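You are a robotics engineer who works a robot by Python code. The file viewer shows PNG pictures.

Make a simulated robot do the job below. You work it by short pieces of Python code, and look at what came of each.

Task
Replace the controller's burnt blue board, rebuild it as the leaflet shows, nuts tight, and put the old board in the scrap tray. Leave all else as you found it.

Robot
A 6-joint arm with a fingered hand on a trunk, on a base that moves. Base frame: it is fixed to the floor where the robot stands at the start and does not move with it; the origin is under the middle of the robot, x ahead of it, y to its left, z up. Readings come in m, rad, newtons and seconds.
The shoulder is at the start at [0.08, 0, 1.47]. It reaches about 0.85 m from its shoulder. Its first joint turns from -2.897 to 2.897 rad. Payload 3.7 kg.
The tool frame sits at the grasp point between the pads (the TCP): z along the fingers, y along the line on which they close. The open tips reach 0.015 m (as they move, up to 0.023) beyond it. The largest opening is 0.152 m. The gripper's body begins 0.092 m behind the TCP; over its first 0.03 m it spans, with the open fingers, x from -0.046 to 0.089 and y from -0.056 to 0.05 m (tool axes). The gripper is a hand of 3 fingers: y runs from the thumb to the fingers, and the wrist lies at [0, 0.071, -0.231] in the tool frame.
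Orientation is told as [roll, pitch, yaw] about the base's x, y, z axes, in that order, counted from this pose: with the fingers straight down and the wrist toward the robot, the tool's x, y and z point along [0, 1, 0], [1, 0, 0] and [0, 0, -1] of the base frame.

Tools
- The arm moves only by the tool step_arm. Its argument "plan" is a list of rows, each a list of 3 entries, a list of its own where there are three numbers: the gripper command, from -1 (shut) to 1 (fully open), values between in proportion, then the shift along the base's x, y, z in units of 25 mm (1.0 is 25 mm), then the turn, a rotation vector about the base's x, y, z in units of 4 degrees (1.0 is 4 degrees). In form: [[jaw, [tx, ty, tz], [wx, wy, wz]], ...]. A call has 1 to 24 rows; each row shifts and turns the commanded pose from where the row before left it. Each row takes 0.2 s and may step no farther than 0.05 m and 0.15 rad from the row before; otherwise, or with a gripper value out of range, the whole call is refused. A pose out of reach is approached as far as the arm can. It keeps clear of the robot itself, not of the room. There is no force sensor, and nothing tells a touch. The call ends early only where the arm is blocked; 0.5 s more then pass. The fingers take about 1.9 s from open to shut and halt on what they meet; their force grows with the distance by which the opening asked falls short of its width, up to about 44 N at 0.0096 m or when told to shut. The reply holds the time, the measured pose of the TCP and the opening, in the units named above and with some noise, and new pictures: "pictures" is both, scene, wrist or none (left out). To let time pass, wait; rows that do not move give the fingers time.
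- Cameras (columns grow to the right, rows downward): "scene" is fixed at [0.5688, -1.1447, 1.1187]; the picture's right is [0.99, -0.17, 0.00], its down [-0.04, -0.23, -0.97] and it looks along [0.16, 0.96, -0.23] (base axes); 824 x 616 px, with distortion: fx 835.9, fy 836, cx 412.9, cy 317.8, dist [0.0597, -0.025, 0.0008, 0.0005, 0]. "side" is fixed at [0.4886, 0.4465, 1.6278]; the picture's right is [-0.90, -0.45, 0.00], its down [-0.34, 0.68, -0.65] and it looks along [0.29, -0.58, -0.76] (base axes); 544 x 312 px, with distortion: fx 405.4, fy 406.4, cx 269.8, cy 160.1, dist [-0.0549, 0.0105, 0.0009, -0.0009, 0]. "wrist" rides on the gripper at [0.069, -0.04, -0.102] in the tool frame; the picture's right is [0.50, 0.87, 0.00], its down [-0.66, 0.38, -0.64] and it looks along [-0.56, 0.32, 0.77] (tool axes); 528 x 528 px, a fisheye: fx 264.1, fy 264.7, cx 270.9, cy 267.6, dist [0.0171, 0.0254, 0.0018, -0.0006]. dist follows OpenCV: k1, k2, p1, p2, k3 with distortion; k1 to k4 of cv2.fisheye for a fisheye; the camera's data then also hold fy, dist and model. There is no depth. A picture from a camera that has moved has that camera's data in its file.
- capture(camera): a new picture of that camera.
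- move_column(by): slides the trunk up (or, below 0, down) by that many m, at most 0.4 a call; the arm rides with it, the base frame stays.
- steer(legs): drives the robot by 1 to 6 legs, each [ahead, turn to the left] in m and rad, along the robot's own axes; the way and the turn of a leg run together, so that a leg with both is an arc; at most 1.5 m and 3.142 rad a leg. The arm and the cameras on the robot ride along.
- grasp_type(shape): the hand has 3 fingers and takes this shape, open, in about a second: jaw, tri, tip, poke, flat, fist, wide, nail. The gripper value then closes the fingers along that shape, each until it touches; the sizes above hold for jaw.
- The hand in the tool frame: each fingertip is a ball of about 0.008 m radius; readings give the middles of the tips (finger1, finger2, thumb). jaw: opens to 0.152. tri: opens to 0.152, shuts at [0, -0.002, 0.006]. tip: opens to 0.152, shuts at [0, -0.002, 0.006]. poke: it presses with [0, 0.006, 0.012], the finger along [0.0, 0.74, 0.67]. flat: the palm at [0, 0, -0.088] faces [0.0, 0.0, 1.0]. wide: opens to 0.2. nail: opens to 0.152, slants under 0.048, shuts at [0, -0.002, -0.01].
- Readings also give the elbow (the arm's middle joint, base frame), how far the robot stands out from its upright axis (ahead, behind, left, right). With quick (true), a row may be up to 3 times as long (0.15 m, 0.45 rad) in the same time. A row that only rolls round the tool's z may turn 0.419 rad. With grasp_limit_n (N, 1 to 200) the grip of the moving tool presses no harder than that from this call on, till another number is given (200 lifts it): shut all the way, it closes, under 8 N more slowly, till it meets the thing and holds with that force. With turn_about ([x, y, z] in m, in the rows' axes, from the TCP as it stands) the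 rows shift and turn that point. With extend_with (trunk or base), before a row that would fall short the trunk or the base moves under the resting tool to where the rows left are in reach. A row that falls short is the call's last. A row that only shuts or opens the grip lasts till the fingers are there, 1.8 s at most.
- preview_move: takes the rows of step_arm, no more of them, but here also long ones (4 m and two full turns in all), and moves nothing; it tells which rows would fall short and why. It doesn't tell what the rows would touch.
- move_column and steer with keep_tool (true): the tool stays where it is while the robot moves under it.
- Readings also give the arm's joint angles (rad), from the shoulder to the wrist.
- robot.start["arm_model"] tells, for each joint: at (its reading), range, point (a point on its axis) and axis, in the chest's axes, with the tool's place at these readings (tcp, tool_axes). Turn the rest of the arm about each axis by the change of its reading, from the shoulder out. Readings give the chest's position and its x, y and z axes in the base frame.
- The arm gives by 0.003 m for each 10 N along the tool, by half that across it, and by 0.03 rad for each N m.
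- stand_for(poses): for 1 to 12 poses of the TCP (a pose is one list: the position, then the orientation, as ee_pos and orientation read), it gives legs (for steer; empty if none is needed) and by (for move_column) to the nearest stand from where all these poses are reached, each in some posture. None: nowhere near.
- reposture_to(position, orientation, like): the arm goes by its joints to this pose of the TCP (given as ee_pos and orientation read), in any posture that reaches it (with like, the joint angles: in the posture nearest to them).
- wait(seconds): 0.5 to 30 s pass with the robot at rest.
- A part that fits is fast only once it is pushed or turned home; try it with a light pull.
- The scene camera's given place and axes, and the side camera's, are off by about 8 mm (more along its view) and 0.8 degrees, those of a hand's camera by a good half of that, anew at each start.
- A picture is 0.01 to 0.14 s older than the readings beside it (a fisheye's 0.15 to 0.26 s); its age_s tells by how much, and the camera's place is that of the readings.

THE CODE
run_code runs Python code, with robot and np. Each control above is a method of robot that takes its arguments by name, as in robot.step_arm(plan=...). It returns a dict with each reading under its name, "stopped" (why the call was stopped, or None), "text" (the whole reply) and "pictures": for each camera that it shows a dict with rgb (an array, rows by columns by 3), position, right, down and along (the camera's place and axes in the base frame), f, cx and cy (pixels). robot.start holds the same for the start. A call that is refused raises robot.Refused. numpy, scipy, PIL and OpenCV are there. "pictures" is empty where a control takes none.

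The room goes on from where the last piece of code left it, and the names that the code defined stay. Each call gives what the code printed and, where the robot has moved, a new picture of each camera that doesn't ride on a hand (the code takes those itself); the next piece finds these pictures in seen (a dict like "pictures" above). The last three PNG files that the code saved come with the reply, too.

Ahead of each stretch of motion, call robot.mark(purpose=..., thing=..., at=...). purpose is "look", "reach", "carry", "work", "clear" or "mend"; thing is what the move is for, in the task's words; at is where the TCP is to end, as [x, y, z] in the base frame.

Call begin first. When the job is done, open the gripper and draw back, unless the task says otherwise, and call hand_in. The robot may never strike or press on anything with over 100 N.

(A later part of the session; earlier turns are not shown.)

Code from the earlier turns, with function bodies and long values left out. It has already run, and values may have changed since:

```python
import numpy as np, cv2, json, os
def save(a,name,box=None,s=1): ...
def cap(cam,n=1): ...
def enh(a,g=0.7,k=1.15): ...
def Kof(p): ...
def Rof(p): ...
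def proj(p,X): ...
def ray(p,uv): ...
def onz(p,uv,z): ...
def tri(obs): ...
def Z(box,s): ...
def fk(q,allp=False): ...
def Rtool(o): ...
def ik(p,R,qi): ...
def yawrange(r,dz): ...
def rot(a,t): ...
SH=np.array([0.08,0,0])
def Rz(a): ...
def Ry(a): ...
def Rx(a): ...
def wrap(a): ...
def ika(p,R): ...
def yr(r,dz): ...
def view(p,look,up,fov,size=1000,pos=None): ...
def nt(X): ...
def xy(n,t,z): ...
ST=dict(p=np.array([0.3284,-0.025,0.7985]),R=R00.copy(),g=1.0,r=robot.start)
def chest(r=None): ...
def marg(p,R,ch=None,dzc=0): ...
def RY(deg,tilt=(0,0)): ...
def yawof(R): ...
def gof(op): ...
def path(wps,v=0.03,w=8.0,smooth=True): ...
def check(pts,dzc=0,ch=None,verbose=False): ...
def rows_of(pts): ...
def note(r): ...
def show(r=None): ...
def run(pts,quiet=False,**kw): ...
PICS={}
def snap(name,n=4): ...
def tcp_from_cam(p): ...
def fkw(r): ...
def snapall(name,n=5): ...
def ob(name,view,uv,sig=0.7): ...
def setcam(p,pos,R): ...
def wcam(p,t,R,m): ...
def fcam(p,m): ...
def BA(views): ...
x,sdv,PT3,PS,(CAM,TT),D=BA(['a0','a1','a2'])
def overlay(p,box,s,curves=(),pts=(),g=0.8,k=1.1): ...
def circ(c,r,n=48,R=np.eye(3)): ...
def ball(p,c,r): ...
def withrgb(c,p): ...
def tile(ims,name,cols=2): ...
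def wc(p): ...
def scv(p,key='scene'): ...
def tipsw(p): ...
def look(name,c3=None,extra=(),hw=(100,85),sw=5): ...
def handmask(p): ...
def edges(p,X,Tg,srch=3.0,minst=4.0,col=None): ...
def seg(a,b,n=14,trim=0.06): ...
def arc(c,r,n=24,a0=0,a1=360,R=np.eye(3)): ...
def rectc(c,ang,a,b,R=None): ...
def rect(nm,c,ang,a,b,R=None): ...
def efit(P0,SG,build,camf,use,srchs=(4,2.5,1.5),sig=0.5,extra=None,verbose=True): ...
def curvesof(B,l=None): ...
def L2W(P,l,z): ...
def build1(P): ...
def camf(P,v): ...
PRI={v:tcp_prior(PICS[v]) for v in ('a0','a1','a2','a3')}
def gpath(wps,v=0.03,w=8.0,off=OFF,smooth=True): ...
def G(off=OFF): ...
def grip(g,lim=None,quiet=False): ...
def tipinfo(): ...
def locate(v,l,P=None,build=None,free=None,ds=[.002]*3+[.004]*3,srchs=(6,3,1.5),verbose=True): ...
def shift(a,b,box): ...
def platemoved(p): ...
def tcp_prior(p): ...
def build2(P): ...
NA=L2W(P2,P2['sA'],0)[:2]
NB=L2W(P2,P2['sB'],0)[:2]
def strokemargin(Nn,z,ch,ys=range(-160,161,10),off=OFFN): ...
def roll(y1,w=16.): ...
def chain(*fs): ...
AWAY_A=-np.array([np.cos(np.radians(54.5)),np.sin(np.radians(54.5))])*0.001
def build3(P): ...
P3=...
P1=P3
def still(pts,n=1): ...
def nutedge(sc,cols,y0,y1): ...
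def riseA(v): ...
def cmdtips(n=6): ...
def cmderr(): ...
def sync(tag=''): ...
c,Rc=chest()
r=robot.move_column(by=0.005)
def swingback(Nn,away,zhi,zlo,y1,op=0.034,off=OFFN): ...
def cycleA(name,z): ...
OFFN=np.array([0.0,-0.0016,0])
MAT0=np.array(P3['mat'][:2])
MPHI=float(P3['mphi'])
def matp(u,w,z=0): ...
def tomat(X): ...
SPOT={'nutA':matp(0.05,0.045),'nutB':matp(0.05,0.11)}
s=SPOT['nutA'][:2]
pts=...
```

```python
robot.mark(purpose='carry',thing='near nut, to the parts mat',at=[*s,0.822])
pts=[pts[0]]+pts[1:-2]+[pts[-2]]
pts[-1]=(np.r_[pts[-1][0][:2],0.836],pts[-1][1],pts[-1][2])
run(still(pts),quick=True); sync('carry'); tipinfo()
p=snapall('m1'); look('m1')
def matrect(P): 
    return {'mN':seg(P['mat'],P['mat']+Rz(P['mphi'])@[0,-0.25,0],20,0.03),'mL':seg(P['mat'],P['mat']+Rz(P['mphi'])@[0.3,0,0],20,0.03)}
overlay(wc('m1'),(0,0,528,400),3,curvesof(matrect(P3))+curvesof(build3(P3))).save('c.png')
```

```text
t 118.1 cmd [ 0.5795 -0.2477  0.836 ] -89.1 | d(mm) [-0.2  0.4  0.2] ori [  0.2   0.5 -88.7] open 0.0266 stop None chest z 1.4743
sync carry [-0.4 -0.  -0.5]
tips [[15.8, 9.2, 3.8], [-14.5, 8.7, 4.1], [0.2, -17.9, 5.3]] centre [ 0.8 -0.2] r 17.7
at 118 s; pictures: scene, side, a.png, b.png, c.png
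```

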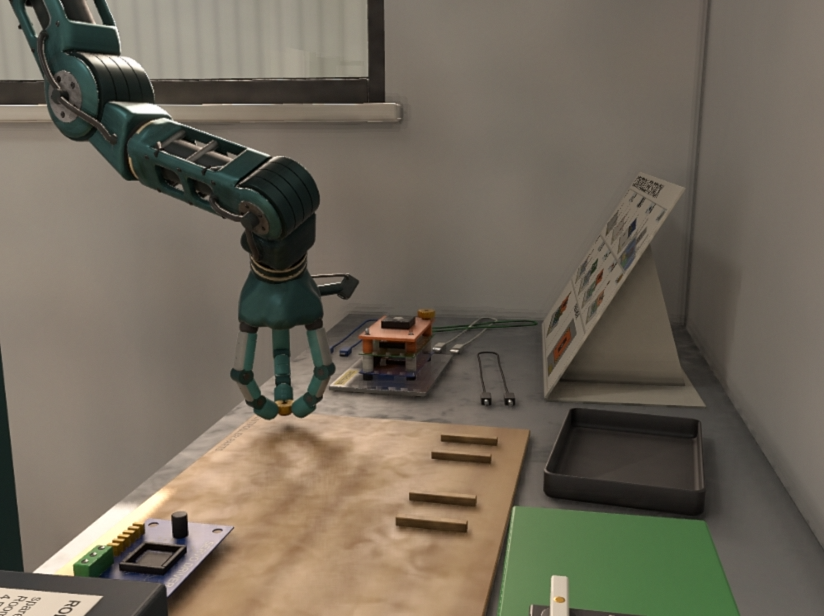

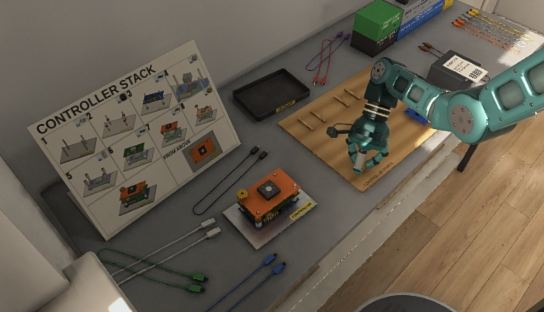

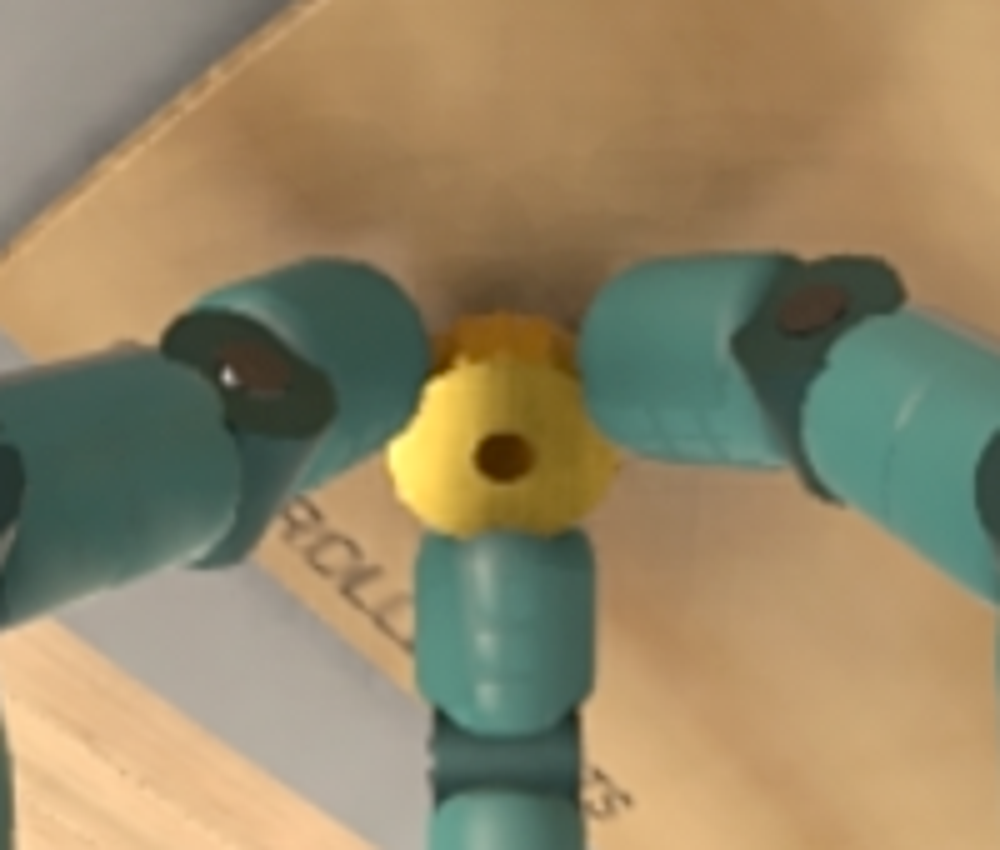

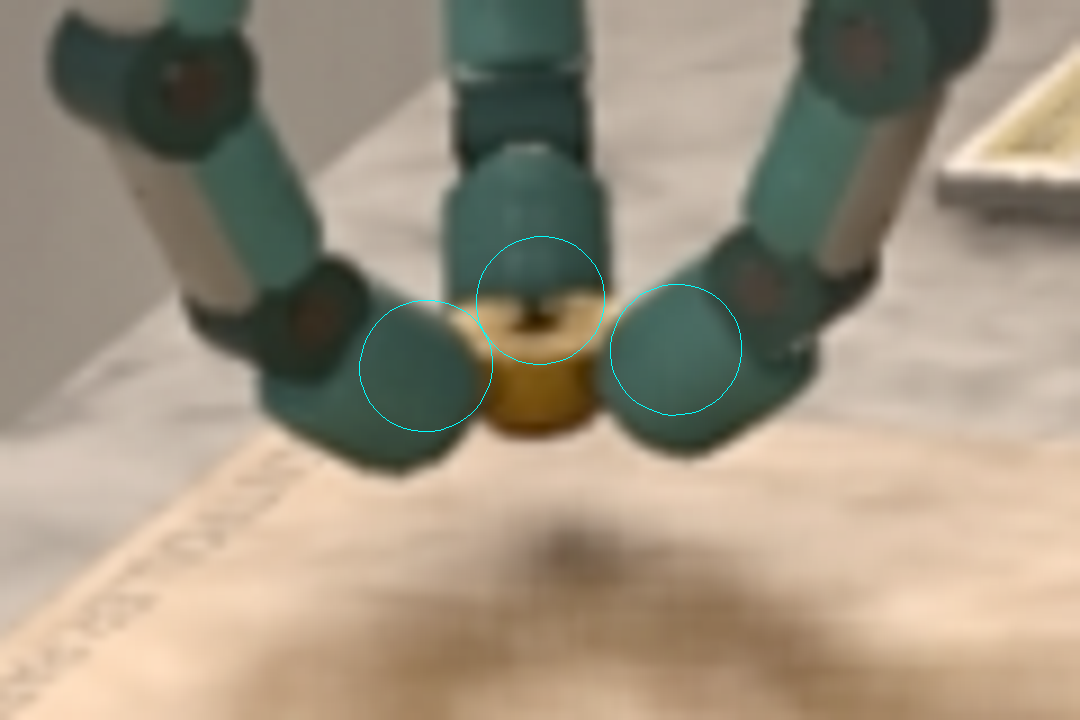

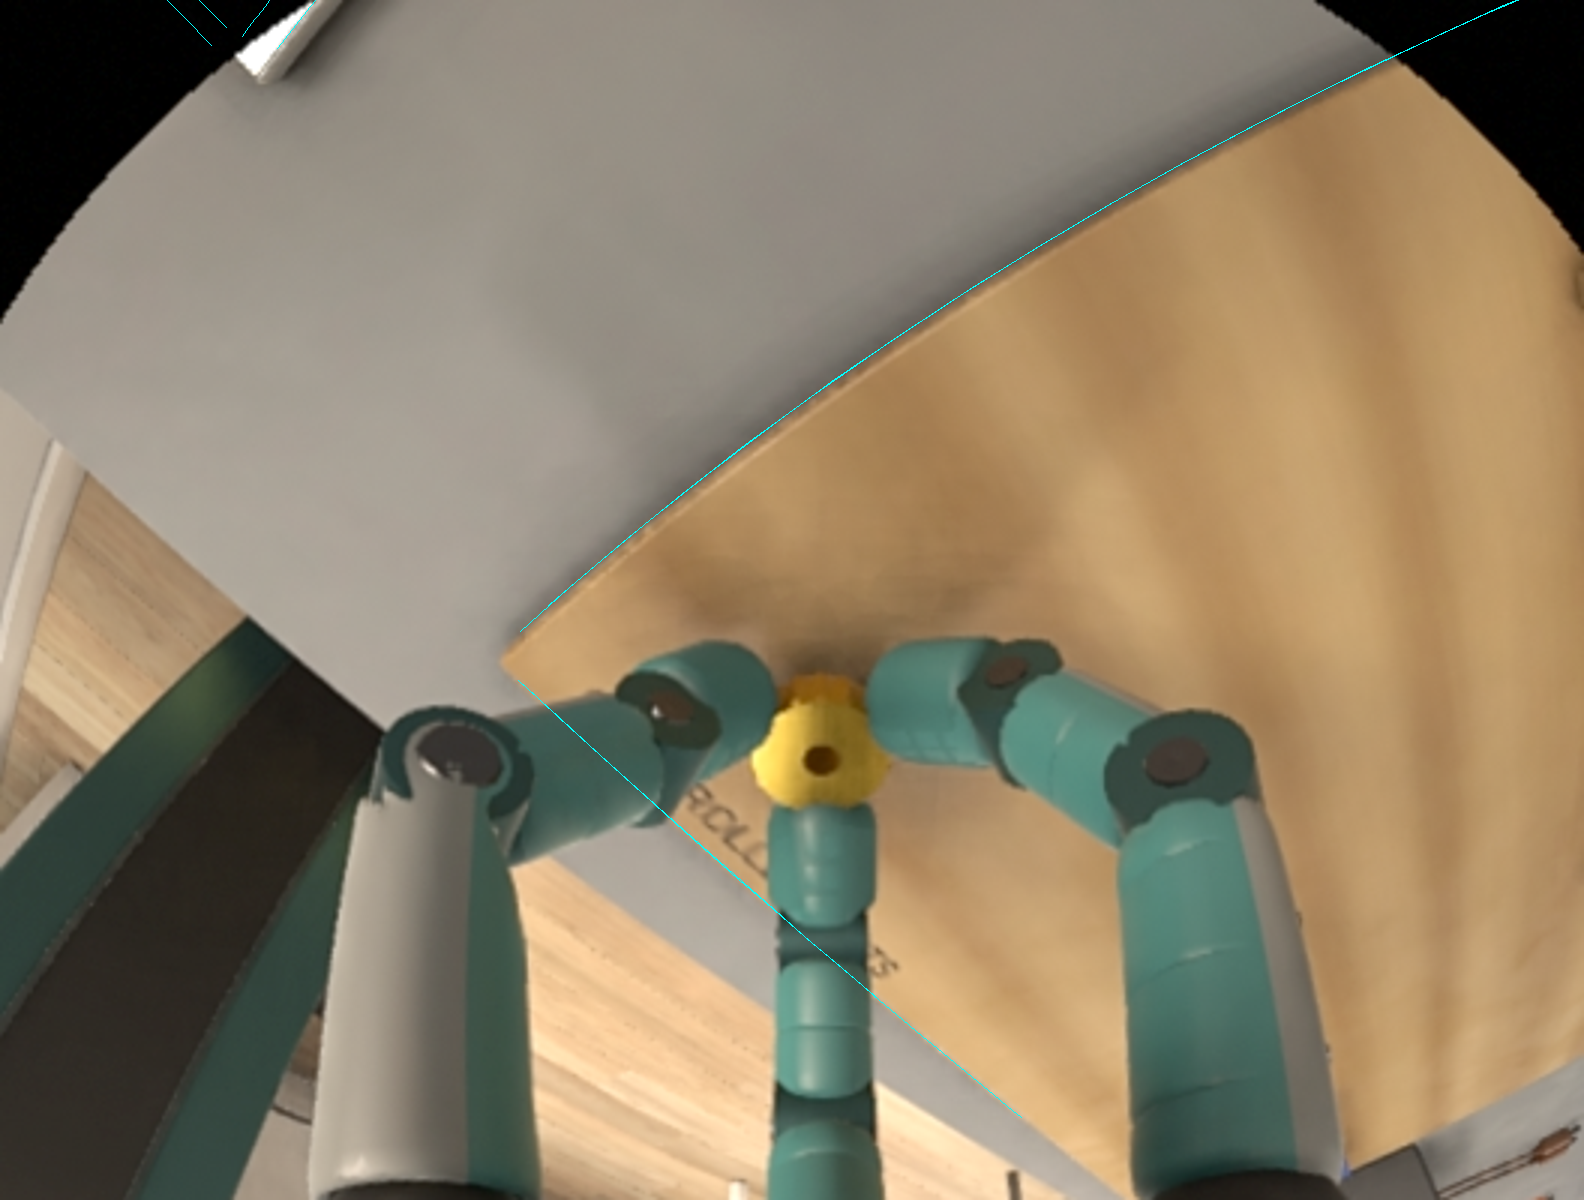

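```python
run(still(gpath([([*s,0.8232],None,None)],v=0.005,off=OFFN)))
p=snapall('m2',3)
robot.mark(purpose='clear',thing='near nut on the mat',at=[*s,0.86])
grip(gof(0.038)); sync('rel'); p=snapall('m3'); look('m3')
def build4(P):
    B=build3(P); B.update(matrect(P)); B['hS']=arc(P['S'],P['rh'],16); B['nS']=arc(P['S'],P['rn'],30); return B
P3['S']=np.r_[s,0.8195]
for v in ('m1','m2','m3'): PRI[v]=tcp_prior(PICS[v]); print(v,PRI[v][0]-PICS[v]['cmd'][0])
```

```text
t 119.6 cmd [ 0.5795 -0.2477  0.8232] -89.1 | d(mm) [0.9 0.8 0.6] ori [  0.2   0.5 -88.6] open 0.0266 stop None chest z 1.4743
t 121.1 cmd [ 0.5795 -0.2477  0.8232] -89.1 | d(mm) [0.9 0.9 0.7] ori [  0.2   0.5 -88.6] open 0.0372 stop None chest z 1.4743
sync rel [ 0.7 -0.  -0.2]
m1 [0.0001 0.0001 0.0002]
m2 [0.0001 0.0004 0.0002]
m3 [-0.0004  0.0018  0.0011]
at 121 s; pictures: scene, side, a.png, b.png
```

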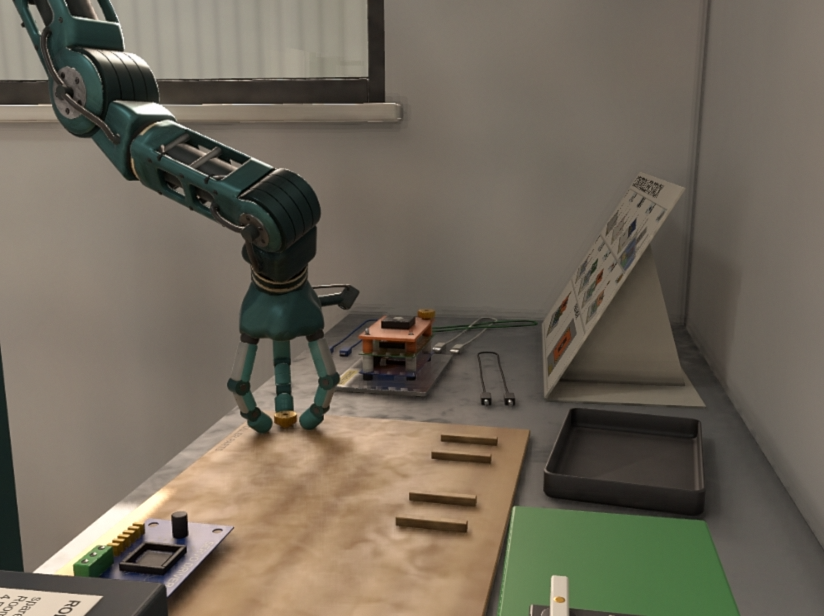

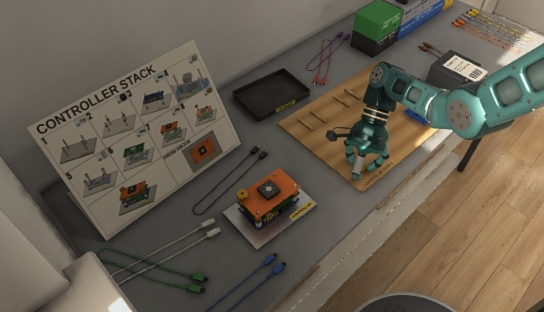

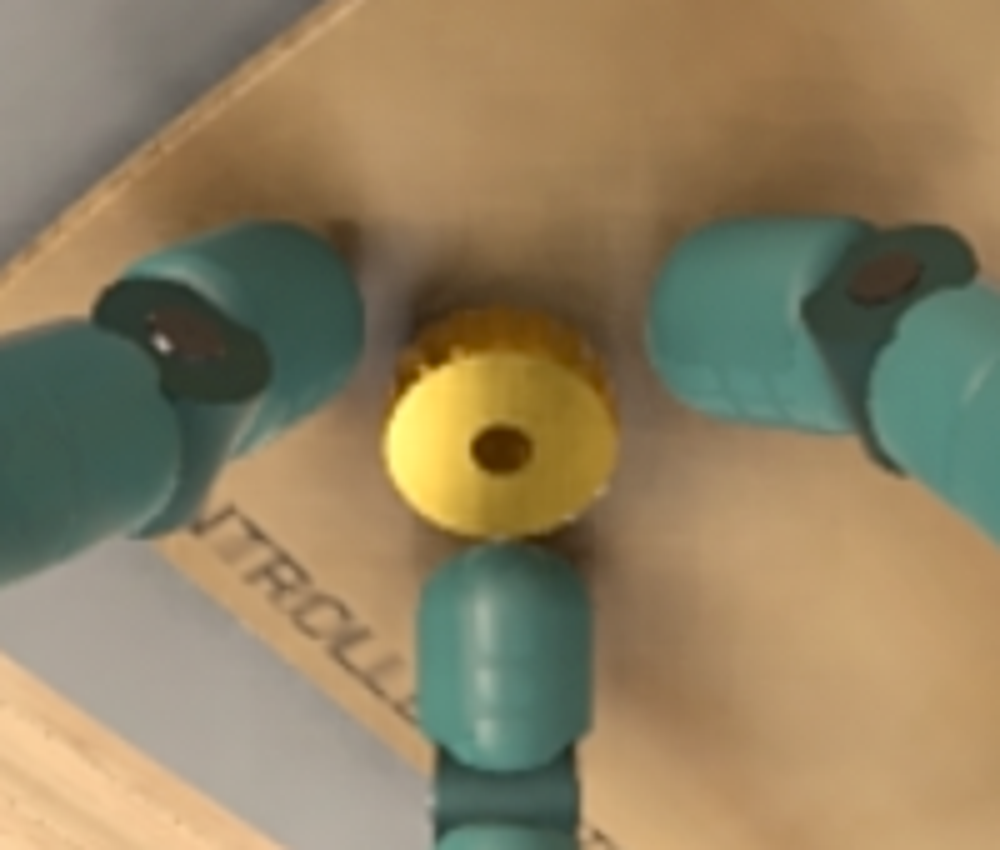

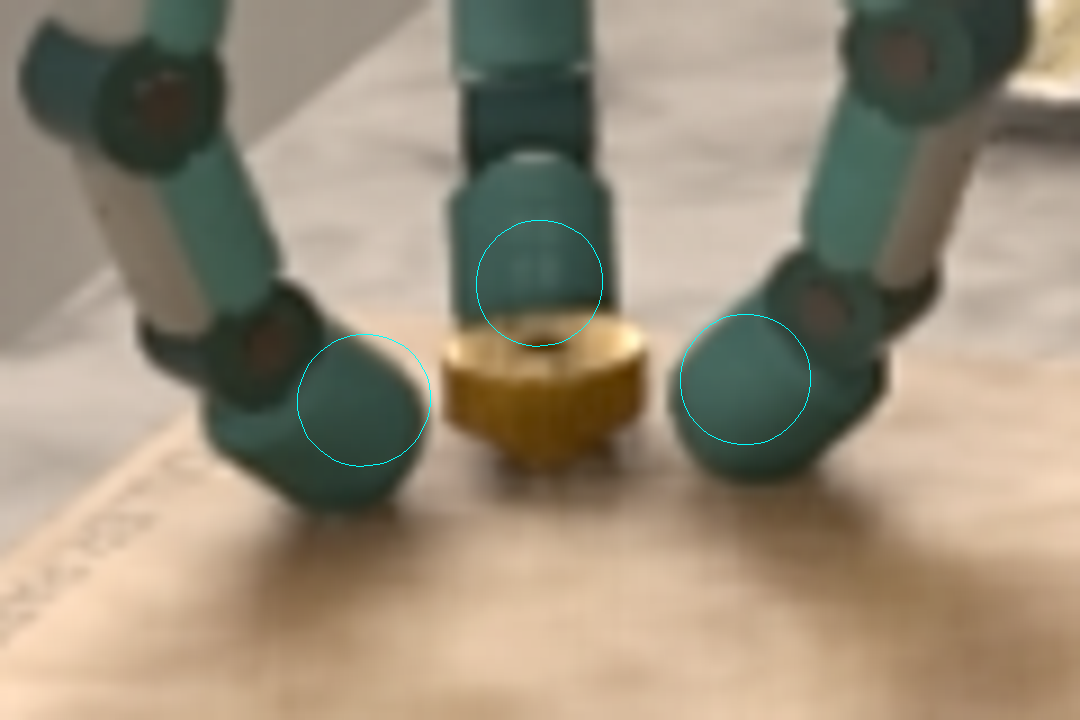

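```python
def afterarc(L,th,ch=None):
    c,Rc=ch or chest(); h=np.arctan2(Rc[1,0],Rc[0,0]); d=L*np.sinc(th/2/np.pi)
    return c+d*np.array([np.cos(h+th/2),np.sin(h+th/2),0]),Rz(h+th)
print(nt(chest()[0]))
for L in (0.085,0.09):
  for th in (15,20,25):
    ch=afterarc(L,np.radians(th)); sh=ch[0]+ch[1]@SH
    print(L,th,nt(ch[0]),nt(sh),'r',round(np.linalg.norm(NB-sh[:2]),3),[(dz,round(strokemargin(NB,0.886,(ch[0]+[0,0,dz],ch[1]),range(-150,161,10)),3)) for dz in (0,-0.005,-0.01)])
```

```text
[0.2059 0.0416 1.4743]
0.085 15 [0.2899 0.0524 1.4743] [0.3673 0.0728 1.4743] r 0.418 [(0, np.float64(-0.036)), (-0.005, np.float64(0.003)), (-0.01, np.float64(0.032))]
0.085 20 [0.2892 0.056  1.4743] [0.3645 0.0831 1.4743] r 0.416 [(0, np.float64(-0.017)), (-0.005, np.float64(0.022)), (-0.01, np.float64(0.051))]
0.085 25 [0.2883 0.0596 1.4743] [0.3609 0.0931 1.4743] r 0.415 [(0, np.float64(0.004)), (-0.005, np.float64(0.033)), (-0.01, np.float64(0.055))]
0.09 15 [0.2949 0.053  1.4743] [0.3722 0.0735 1.4743] r 0.414 [(0, np.float64(0.011)), (-0.005, np.float64(0.04)), (-0.01, np.float64(0.046))]
0.09 20 [0.2941 0.0569 1.4743] [0.3694 0.084  1.4743] r 0.411 [(0, np.float64(0.031)), (-0.005, np.float64(0.06)), (-0.01, np.float64(0.029))]
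0.09 25 [0.2931 0.0606 1.4743] [0.3657 0.0942 1.4743] r 0.41 [(0, np.float64(0.042)), (-0.005, np.float64(0.056)), (-0.01, np.float64(0.019))]
at 121 s; pictures: none, as the robot has not moved
```

```python
def afterbase(r,ch0):
    "update my record of the commanded pose after a base move (arm rides along)"
    note(r); c,Rc=chest(); dh=np.arctan2(Rc[1,0],Rc[0,0])-np.arctan2(ch0[1][1,0],ch0[1][0,0])
    ST['p']=c+Rz(dh)@(ST['p']-ch0[0]); ST['yaw']+=np.degrees(dh)
def syncfull():
    "position and yaw of the command, from the preview"
    ct=cmdtips(); f=np.array(ST['r']['fingertips']); y=yawof(Rtool(ST['r']['orientation'])); ST['yaw']+=np.degrees(wrap(np.radians(y-ST['yaw'])))*0.7
    e=(ct-(ST['p']+f@RY(ST['yaw']).T)).mean(0); ST['p']=ST['p']+e; print('syncfull',np.round(e*1000,1),round(ST['yaw'],2))
L,th=0.09,np.radians(20); ch1=afterarc(L,th); ch0=chest()
pre=ch0[0]+ch0[1]@(ch1[1].T@(np.r_[NB,0.915]-ch1[0])); print(pre)
robot.mark(purpose='reach',thing='far nut of the controller',at=[*NB,0.885])
pts=path([(ST['p']+[0,0,0.022],-92,None),([0.60,-0.225,0.885],-115,None),([0.64,-0.17,0.912],-150,None),(pre,-179,None)],v=0.03,w=8.4); print(len(pts),check(pts)); run(pts)
r=robot.steer(legs=[[L,th]]); afterbase(r,ch0); print(r['stopped'],r['chest position'])
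r=robot.wait(seconds=0.8); note(r); syncfull(); show(); print(nt(chest()[0]),r['joint angles'])
p=snapall('b0')
overlay(wc('b0'),(0,0,528,400),3,curvesof(build3(P3))).save('a.png')
```

```text
[ 0.6826 -0.1556  0.915 ]
13 0.19951296636458382
t 124.9 cmd [ 0.6826 -0.1556  0.915 ] -179.0 | d(mm) [-1.7 -0.6 -0.5] ori [   0.3    0.1 -178.5] open 0.0379 stop None chest z 1.4743
None [0.2943, -0.0514, 1.474]
syncfull [0.2 1.1 0.7] -158.94
t 127.3 cmd [ 0.7832 -0.0057  0.9154] -158.9 | d(mm) [ 0.2 -0.4  0.9] ori [   0.3    0.1 -158.8] open 0.0379 stop None chest z 1.4753
[0.2946 0.0563 1.4753] [-0.08, 0.126, 0.0, 1.602, 0.22, -1.059, 2.789]
at 127 s; pictures: scene, side, a.png
```

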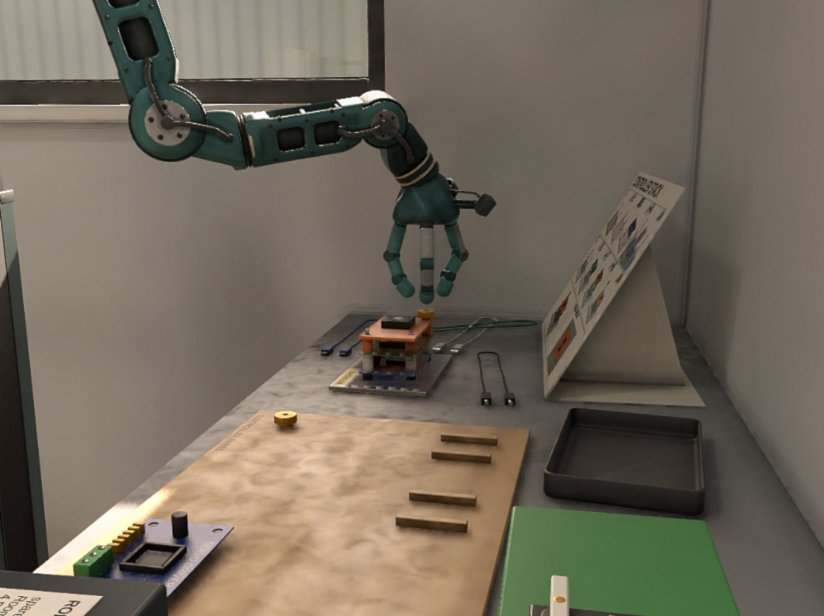

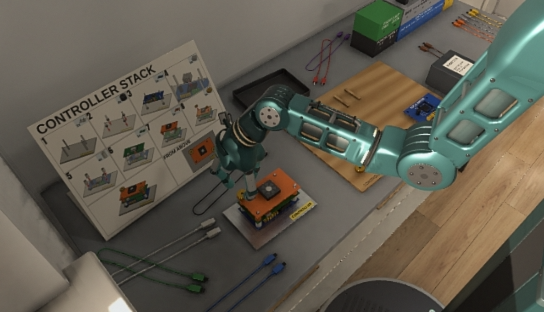

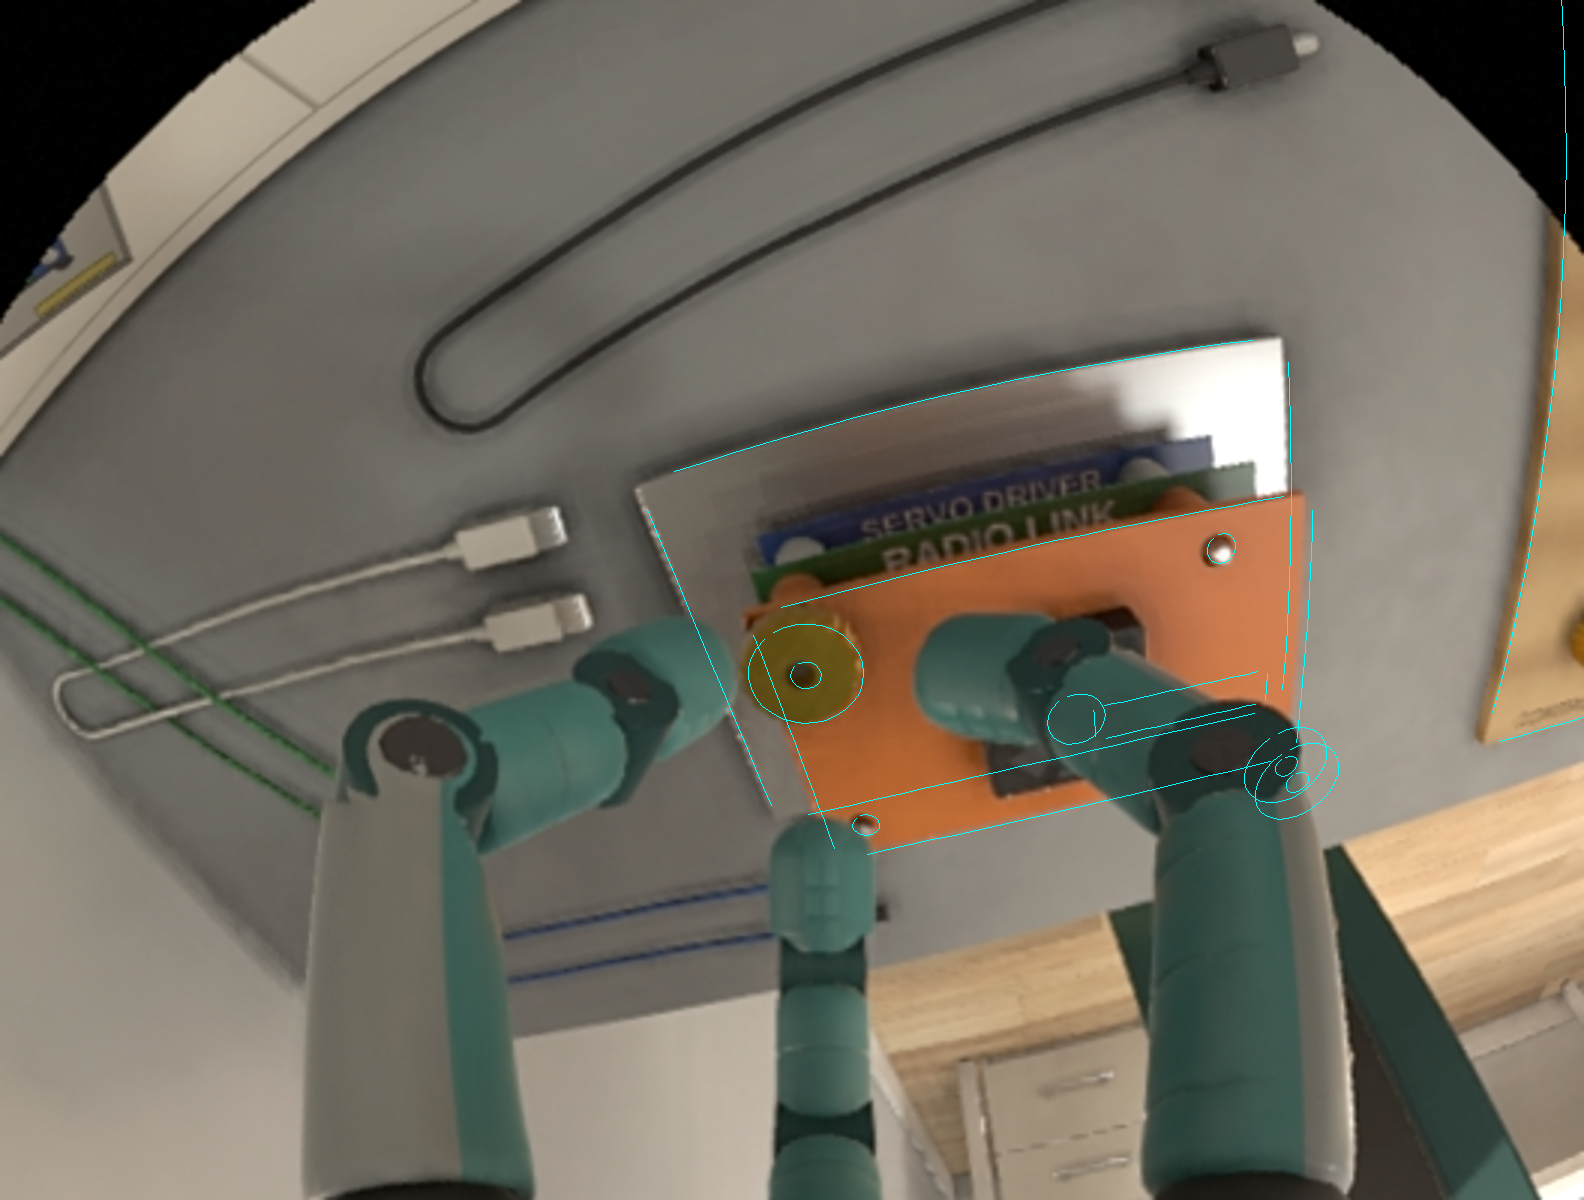

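```python
Q,t,R=locate('b0',['pF','pR','pL','nB','hB','cF','hFR','hNL','mN'],P3,build3,None,ds=[.002]*3+[.004,.004,.005])
def preview(pts):
    rows=rows_of(pts); k=int(np.ceil(len(rows)/24)); rr=[]
    for i in range(0,len(rows),k):
        g=rows[i:i+k]; rr.append([g[-1][0],np.sum([x[1] for x in g],0).tolist(),np.sum([x[2] for x in g],0).tolist()])
    return robot.preview_move(plan=rr)['text'].split('\nfingertips')[0]
YB0,YB1=-162.,173.
run(gpath([([*NB,0.898],YB0,None),([*NB,0.885],YB0,gof(0.034))],v=0.01,off=OFFN)); sync()
robot.mark(purpose='work',thing='far nut: unscrew',at=[*NB,0.889])
grip(gof(0.018),22); tipinfo(); p=snapall('b1'); look('b1')
Q,t,R=locate('b1',['pF','pR','pL','hB','cF','hFR','mN'],P3,build3,None,ds=[.002]*3+[.004,.004,.005]); print('nut in tool',R.T@(np.r_[NB,P1['zn']]-t)*1000)
pts=gpath([([*NB,0.8857],YB1,None)],w=8.2,off=OFFN); print(check(pts),preview(pts))
```

```text
b0 pF:0.0/0.1(20) pR:-0.1/0.1(5) pL:-0.0/0.3(9) nB:0.0/0.2(23) hB:0.0/0.1(16) cF:-0.2/0.2(17) hFR:0.2/0.4(16) hNL:-0.3/0.3(9) mN:-0.1/0.1(5)
b0 true-cmd mm [-0.5  -1.22  0.56] +- [0.2  0.22 0.34] rot deg [-0.2  -0.03  0.26]
t 128.7 cmd [ 0.7823 -0.0028  0.885 ] -162.0 | d(mm) [-0.8 -0.4  0. ] ori [   0.3   -0.1 -161.6] open 0.0329 stop None chest z 1.4753
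t 129.9 cmd [ 0.7823 -0.0028  0.885 ] -162.0 | d(mm) [ 1.  -0.3 -1.1] ori [   0.3   -0.1 -161.6] open 0.0228 stop None chest z 1.4742
tips [[14.2, 8.1, 4.4], [-14.7, 8.4, 4.1], [0.0, -19.2, 5.6]] centre [-0.4 -1.7] r 17.5
b1 pF:0.0/0.1(20) pR:-0.1/0.1(6) pL:0.1/0.2(5) hB:0.0/0.1(16) cF:-0.2/0.3(18) hFR:0.4/0.4(16) mN:-0.1/0.1(1)
b1 true-cmd mm [ 1.26 -0.94 -0.46] +- [0.21 0.2  0.34] rot deg [-0.17  0.04  0.63]
nut in tool [-1.2835 -0.7121  3.262 ]
0.057925206388100836 every row is in reach
at 130 s; pictures: scene, side, a.png, b.png
```

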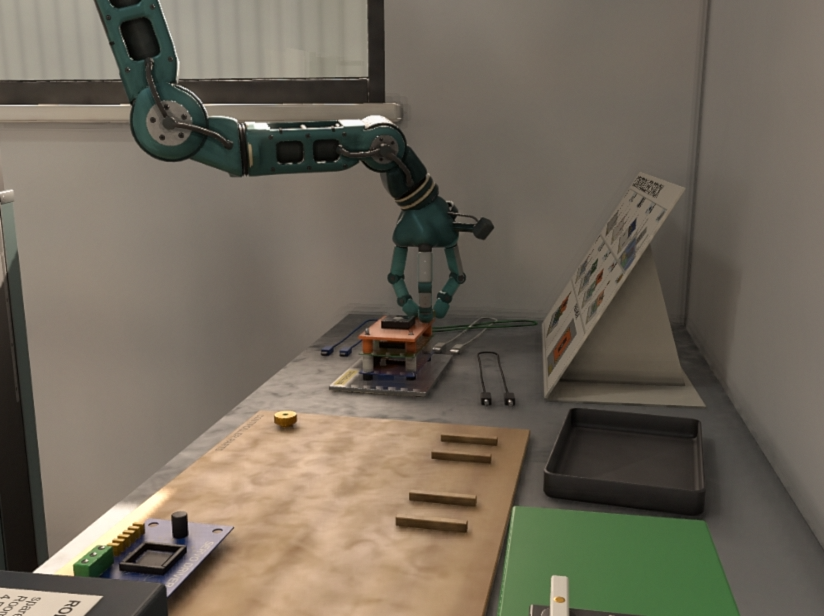

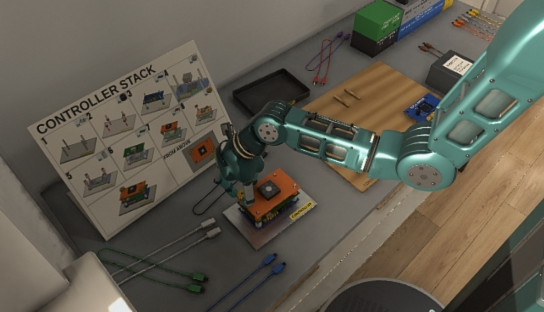

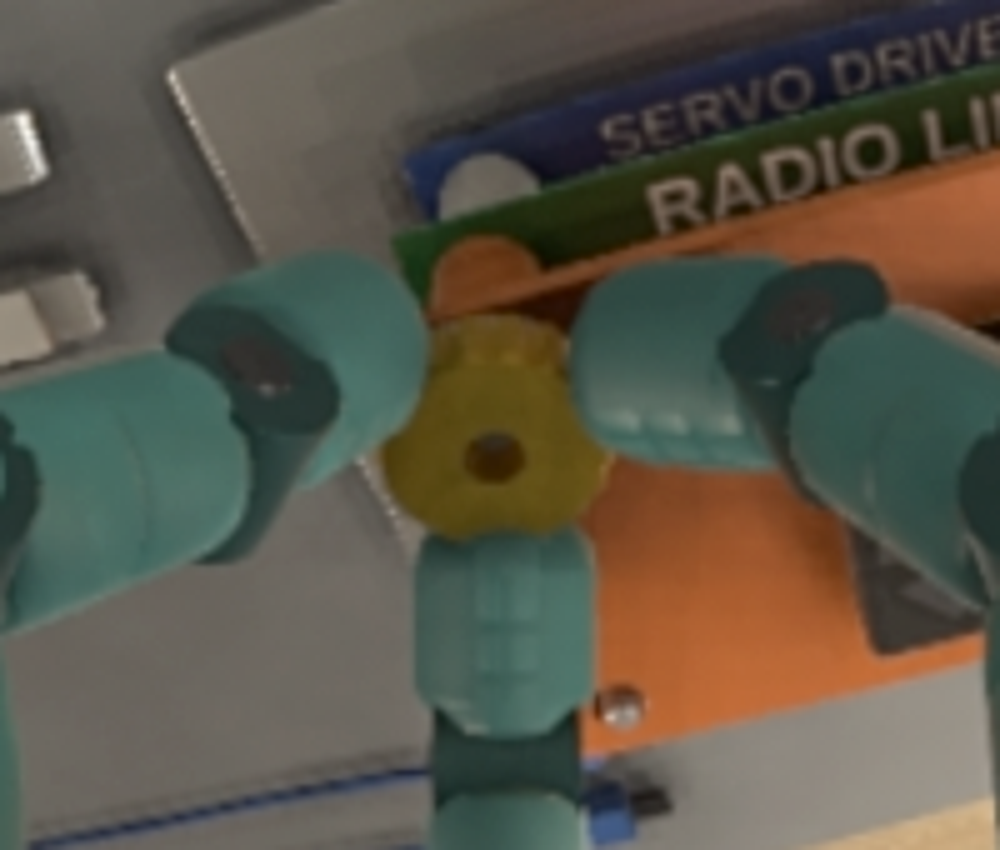

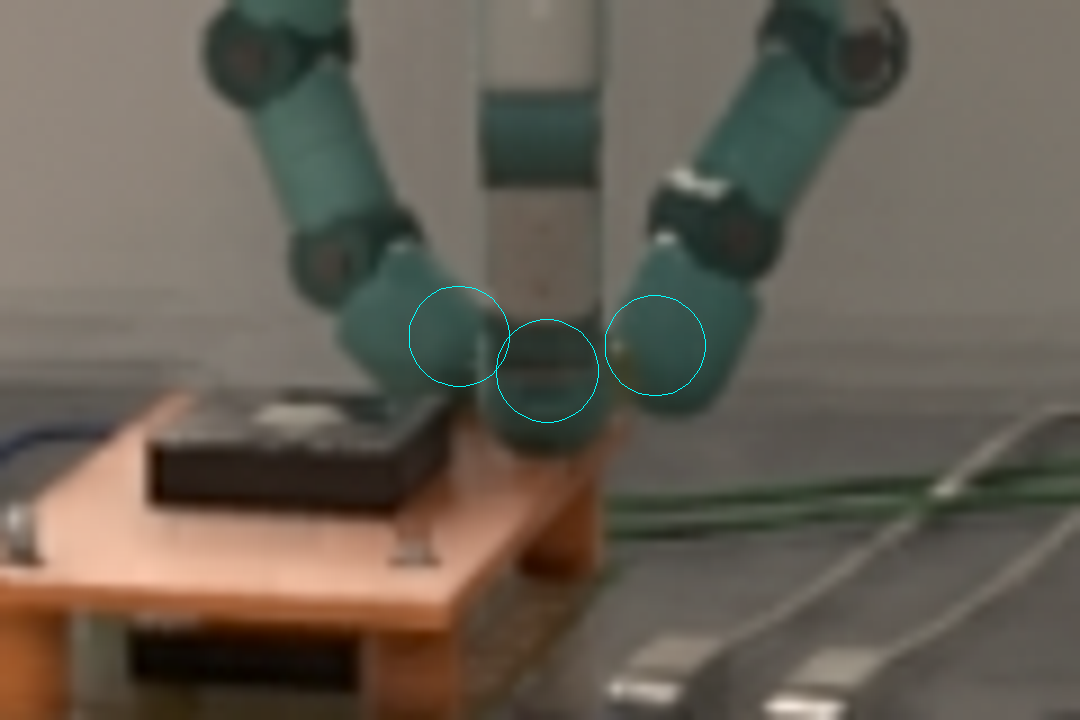

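```python
NBc=NB+[0.0005,0.0008]; OFFN=np.array([-0.0002,-0.0012,0]); AWAY_B=-AWAY_A
def build5(P):
    B=build3(P); B['nB2']=arc(L2W(P,P['sB'],P['zn']+P['rise']),P['rn'],30); B['hB2']=arc(L2W(P,P['sB'],P['zn']+P['rise']),P['rh'],16); return B
def checkB(name,guess):
    p=snapall(name); look(name); P3['rise']=np.array(guess)
    Q,t,R=locate(name,['pF','pR','pL','hB2','nB2','mN','mL','hFR'],P3,build5,dict(rise=0.003),ds=[.002]*3+[.003,.003,.01])
    print('nut in tool',R.T@(np.r_[NB,P1['zn']+Q['rise']]-t)*1000); return Q
def strokeB(z,pull=0.0):
    pts=gpath([([*NBc,z+0.0007],YB1-24,None),([*NBc,z+0.0008+pull],YB1,None)],w=8.2,off=OFFN); run(still(pts)); sync('stroke')
strokeB(0.885); tipinfo(); Q=checkB('b2',0.0008); platemoved(PICS['b2'])
swingback(NBc,AWAY_B,0.891,0.8852,YB0,off=OFFN); grip(gof(0.019),15,quiet=True)
strokeB(0.8852); Q=checkB('b3',0.0015); platemoved(PICS['b3'])
overlay(camf(Q,'b3'),(0,0,528,400),3,curvesof(build5(Q))).save('c.png')
```

```text
t 140.2 cmd [ 0.7831 -0.0016  0.8858] 173.0 | d(mm) [-1.5 -1.2 -0.5] ori [  0.7   0.2 173.1] open 0.0223 stop None chest z 1.4735
sync stroke [ 0.1  0.2 -0.9]
tips [[14.2, 8.1, 4.4], [-14.8, 7.9, 4.7], [-0.9, -17.5, 4.8]] centre [-0.2 -0.6] r 16.9
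b2 pF:0.0/0.1(20) pR:-0.0/0.2(14) pL:0.1/0.3(4) hB2:0.1/0.1(16) nB2:-0.1/0.2(11) hFR:0.3/0.5(16)
b2 true-cmd mm [ 0.18 -1.89  0.56] +- [0.16 0.23 0.42] rot deg [-0.55 -0.11  0.11]
   rise 0.77 [0.55]
nut in tool [-1.0314 -0.3345  3.42  ]
plate shift px (scene) [ 0.42 -0.09] [ 1.1  -0.09]
24 0.034
t 147.0 cmd [ 0.7833 -0.0021  0.8852] -162.0 | d(mm) [ 0.6 -0.1  0.3] ori [   0.1    0.2 -161.9] open 0.0344 stop None chest z 1.473
t 157.9 cmd [ 0.7831 -0.0016  0.886 ] 173.0 | d(mm) [ 0.3 -0.4 -0.2] ori [  0.5  -0.1 172.9] open 0.0239 stop None chest z 1.474
sync stroke [ 0.4  0.2 -1.2]
b3 pF:0.1/0.1(20) pR:0.0/0.2(14) pL:0.5/0.8(6) hB2:0.0/0.1(16) nB2:-0.0/0.1(14) hFR:0.2/0.3(16)
b3 true-cmd mm [ 0.07 -0.91  0.51] +- [0.16 0.24 0.42] rot deg [-0.37  0.12 -0.05]
   rise 1.26 [0.54]
nut in tool [-0.0027 -0.2702  2.7969]
plate shift px (scene) [ 0.39 -0.08] [ 1.08 -0.05]
at 158 s; pictures: scene, side, a.png, b.png, c.png
```

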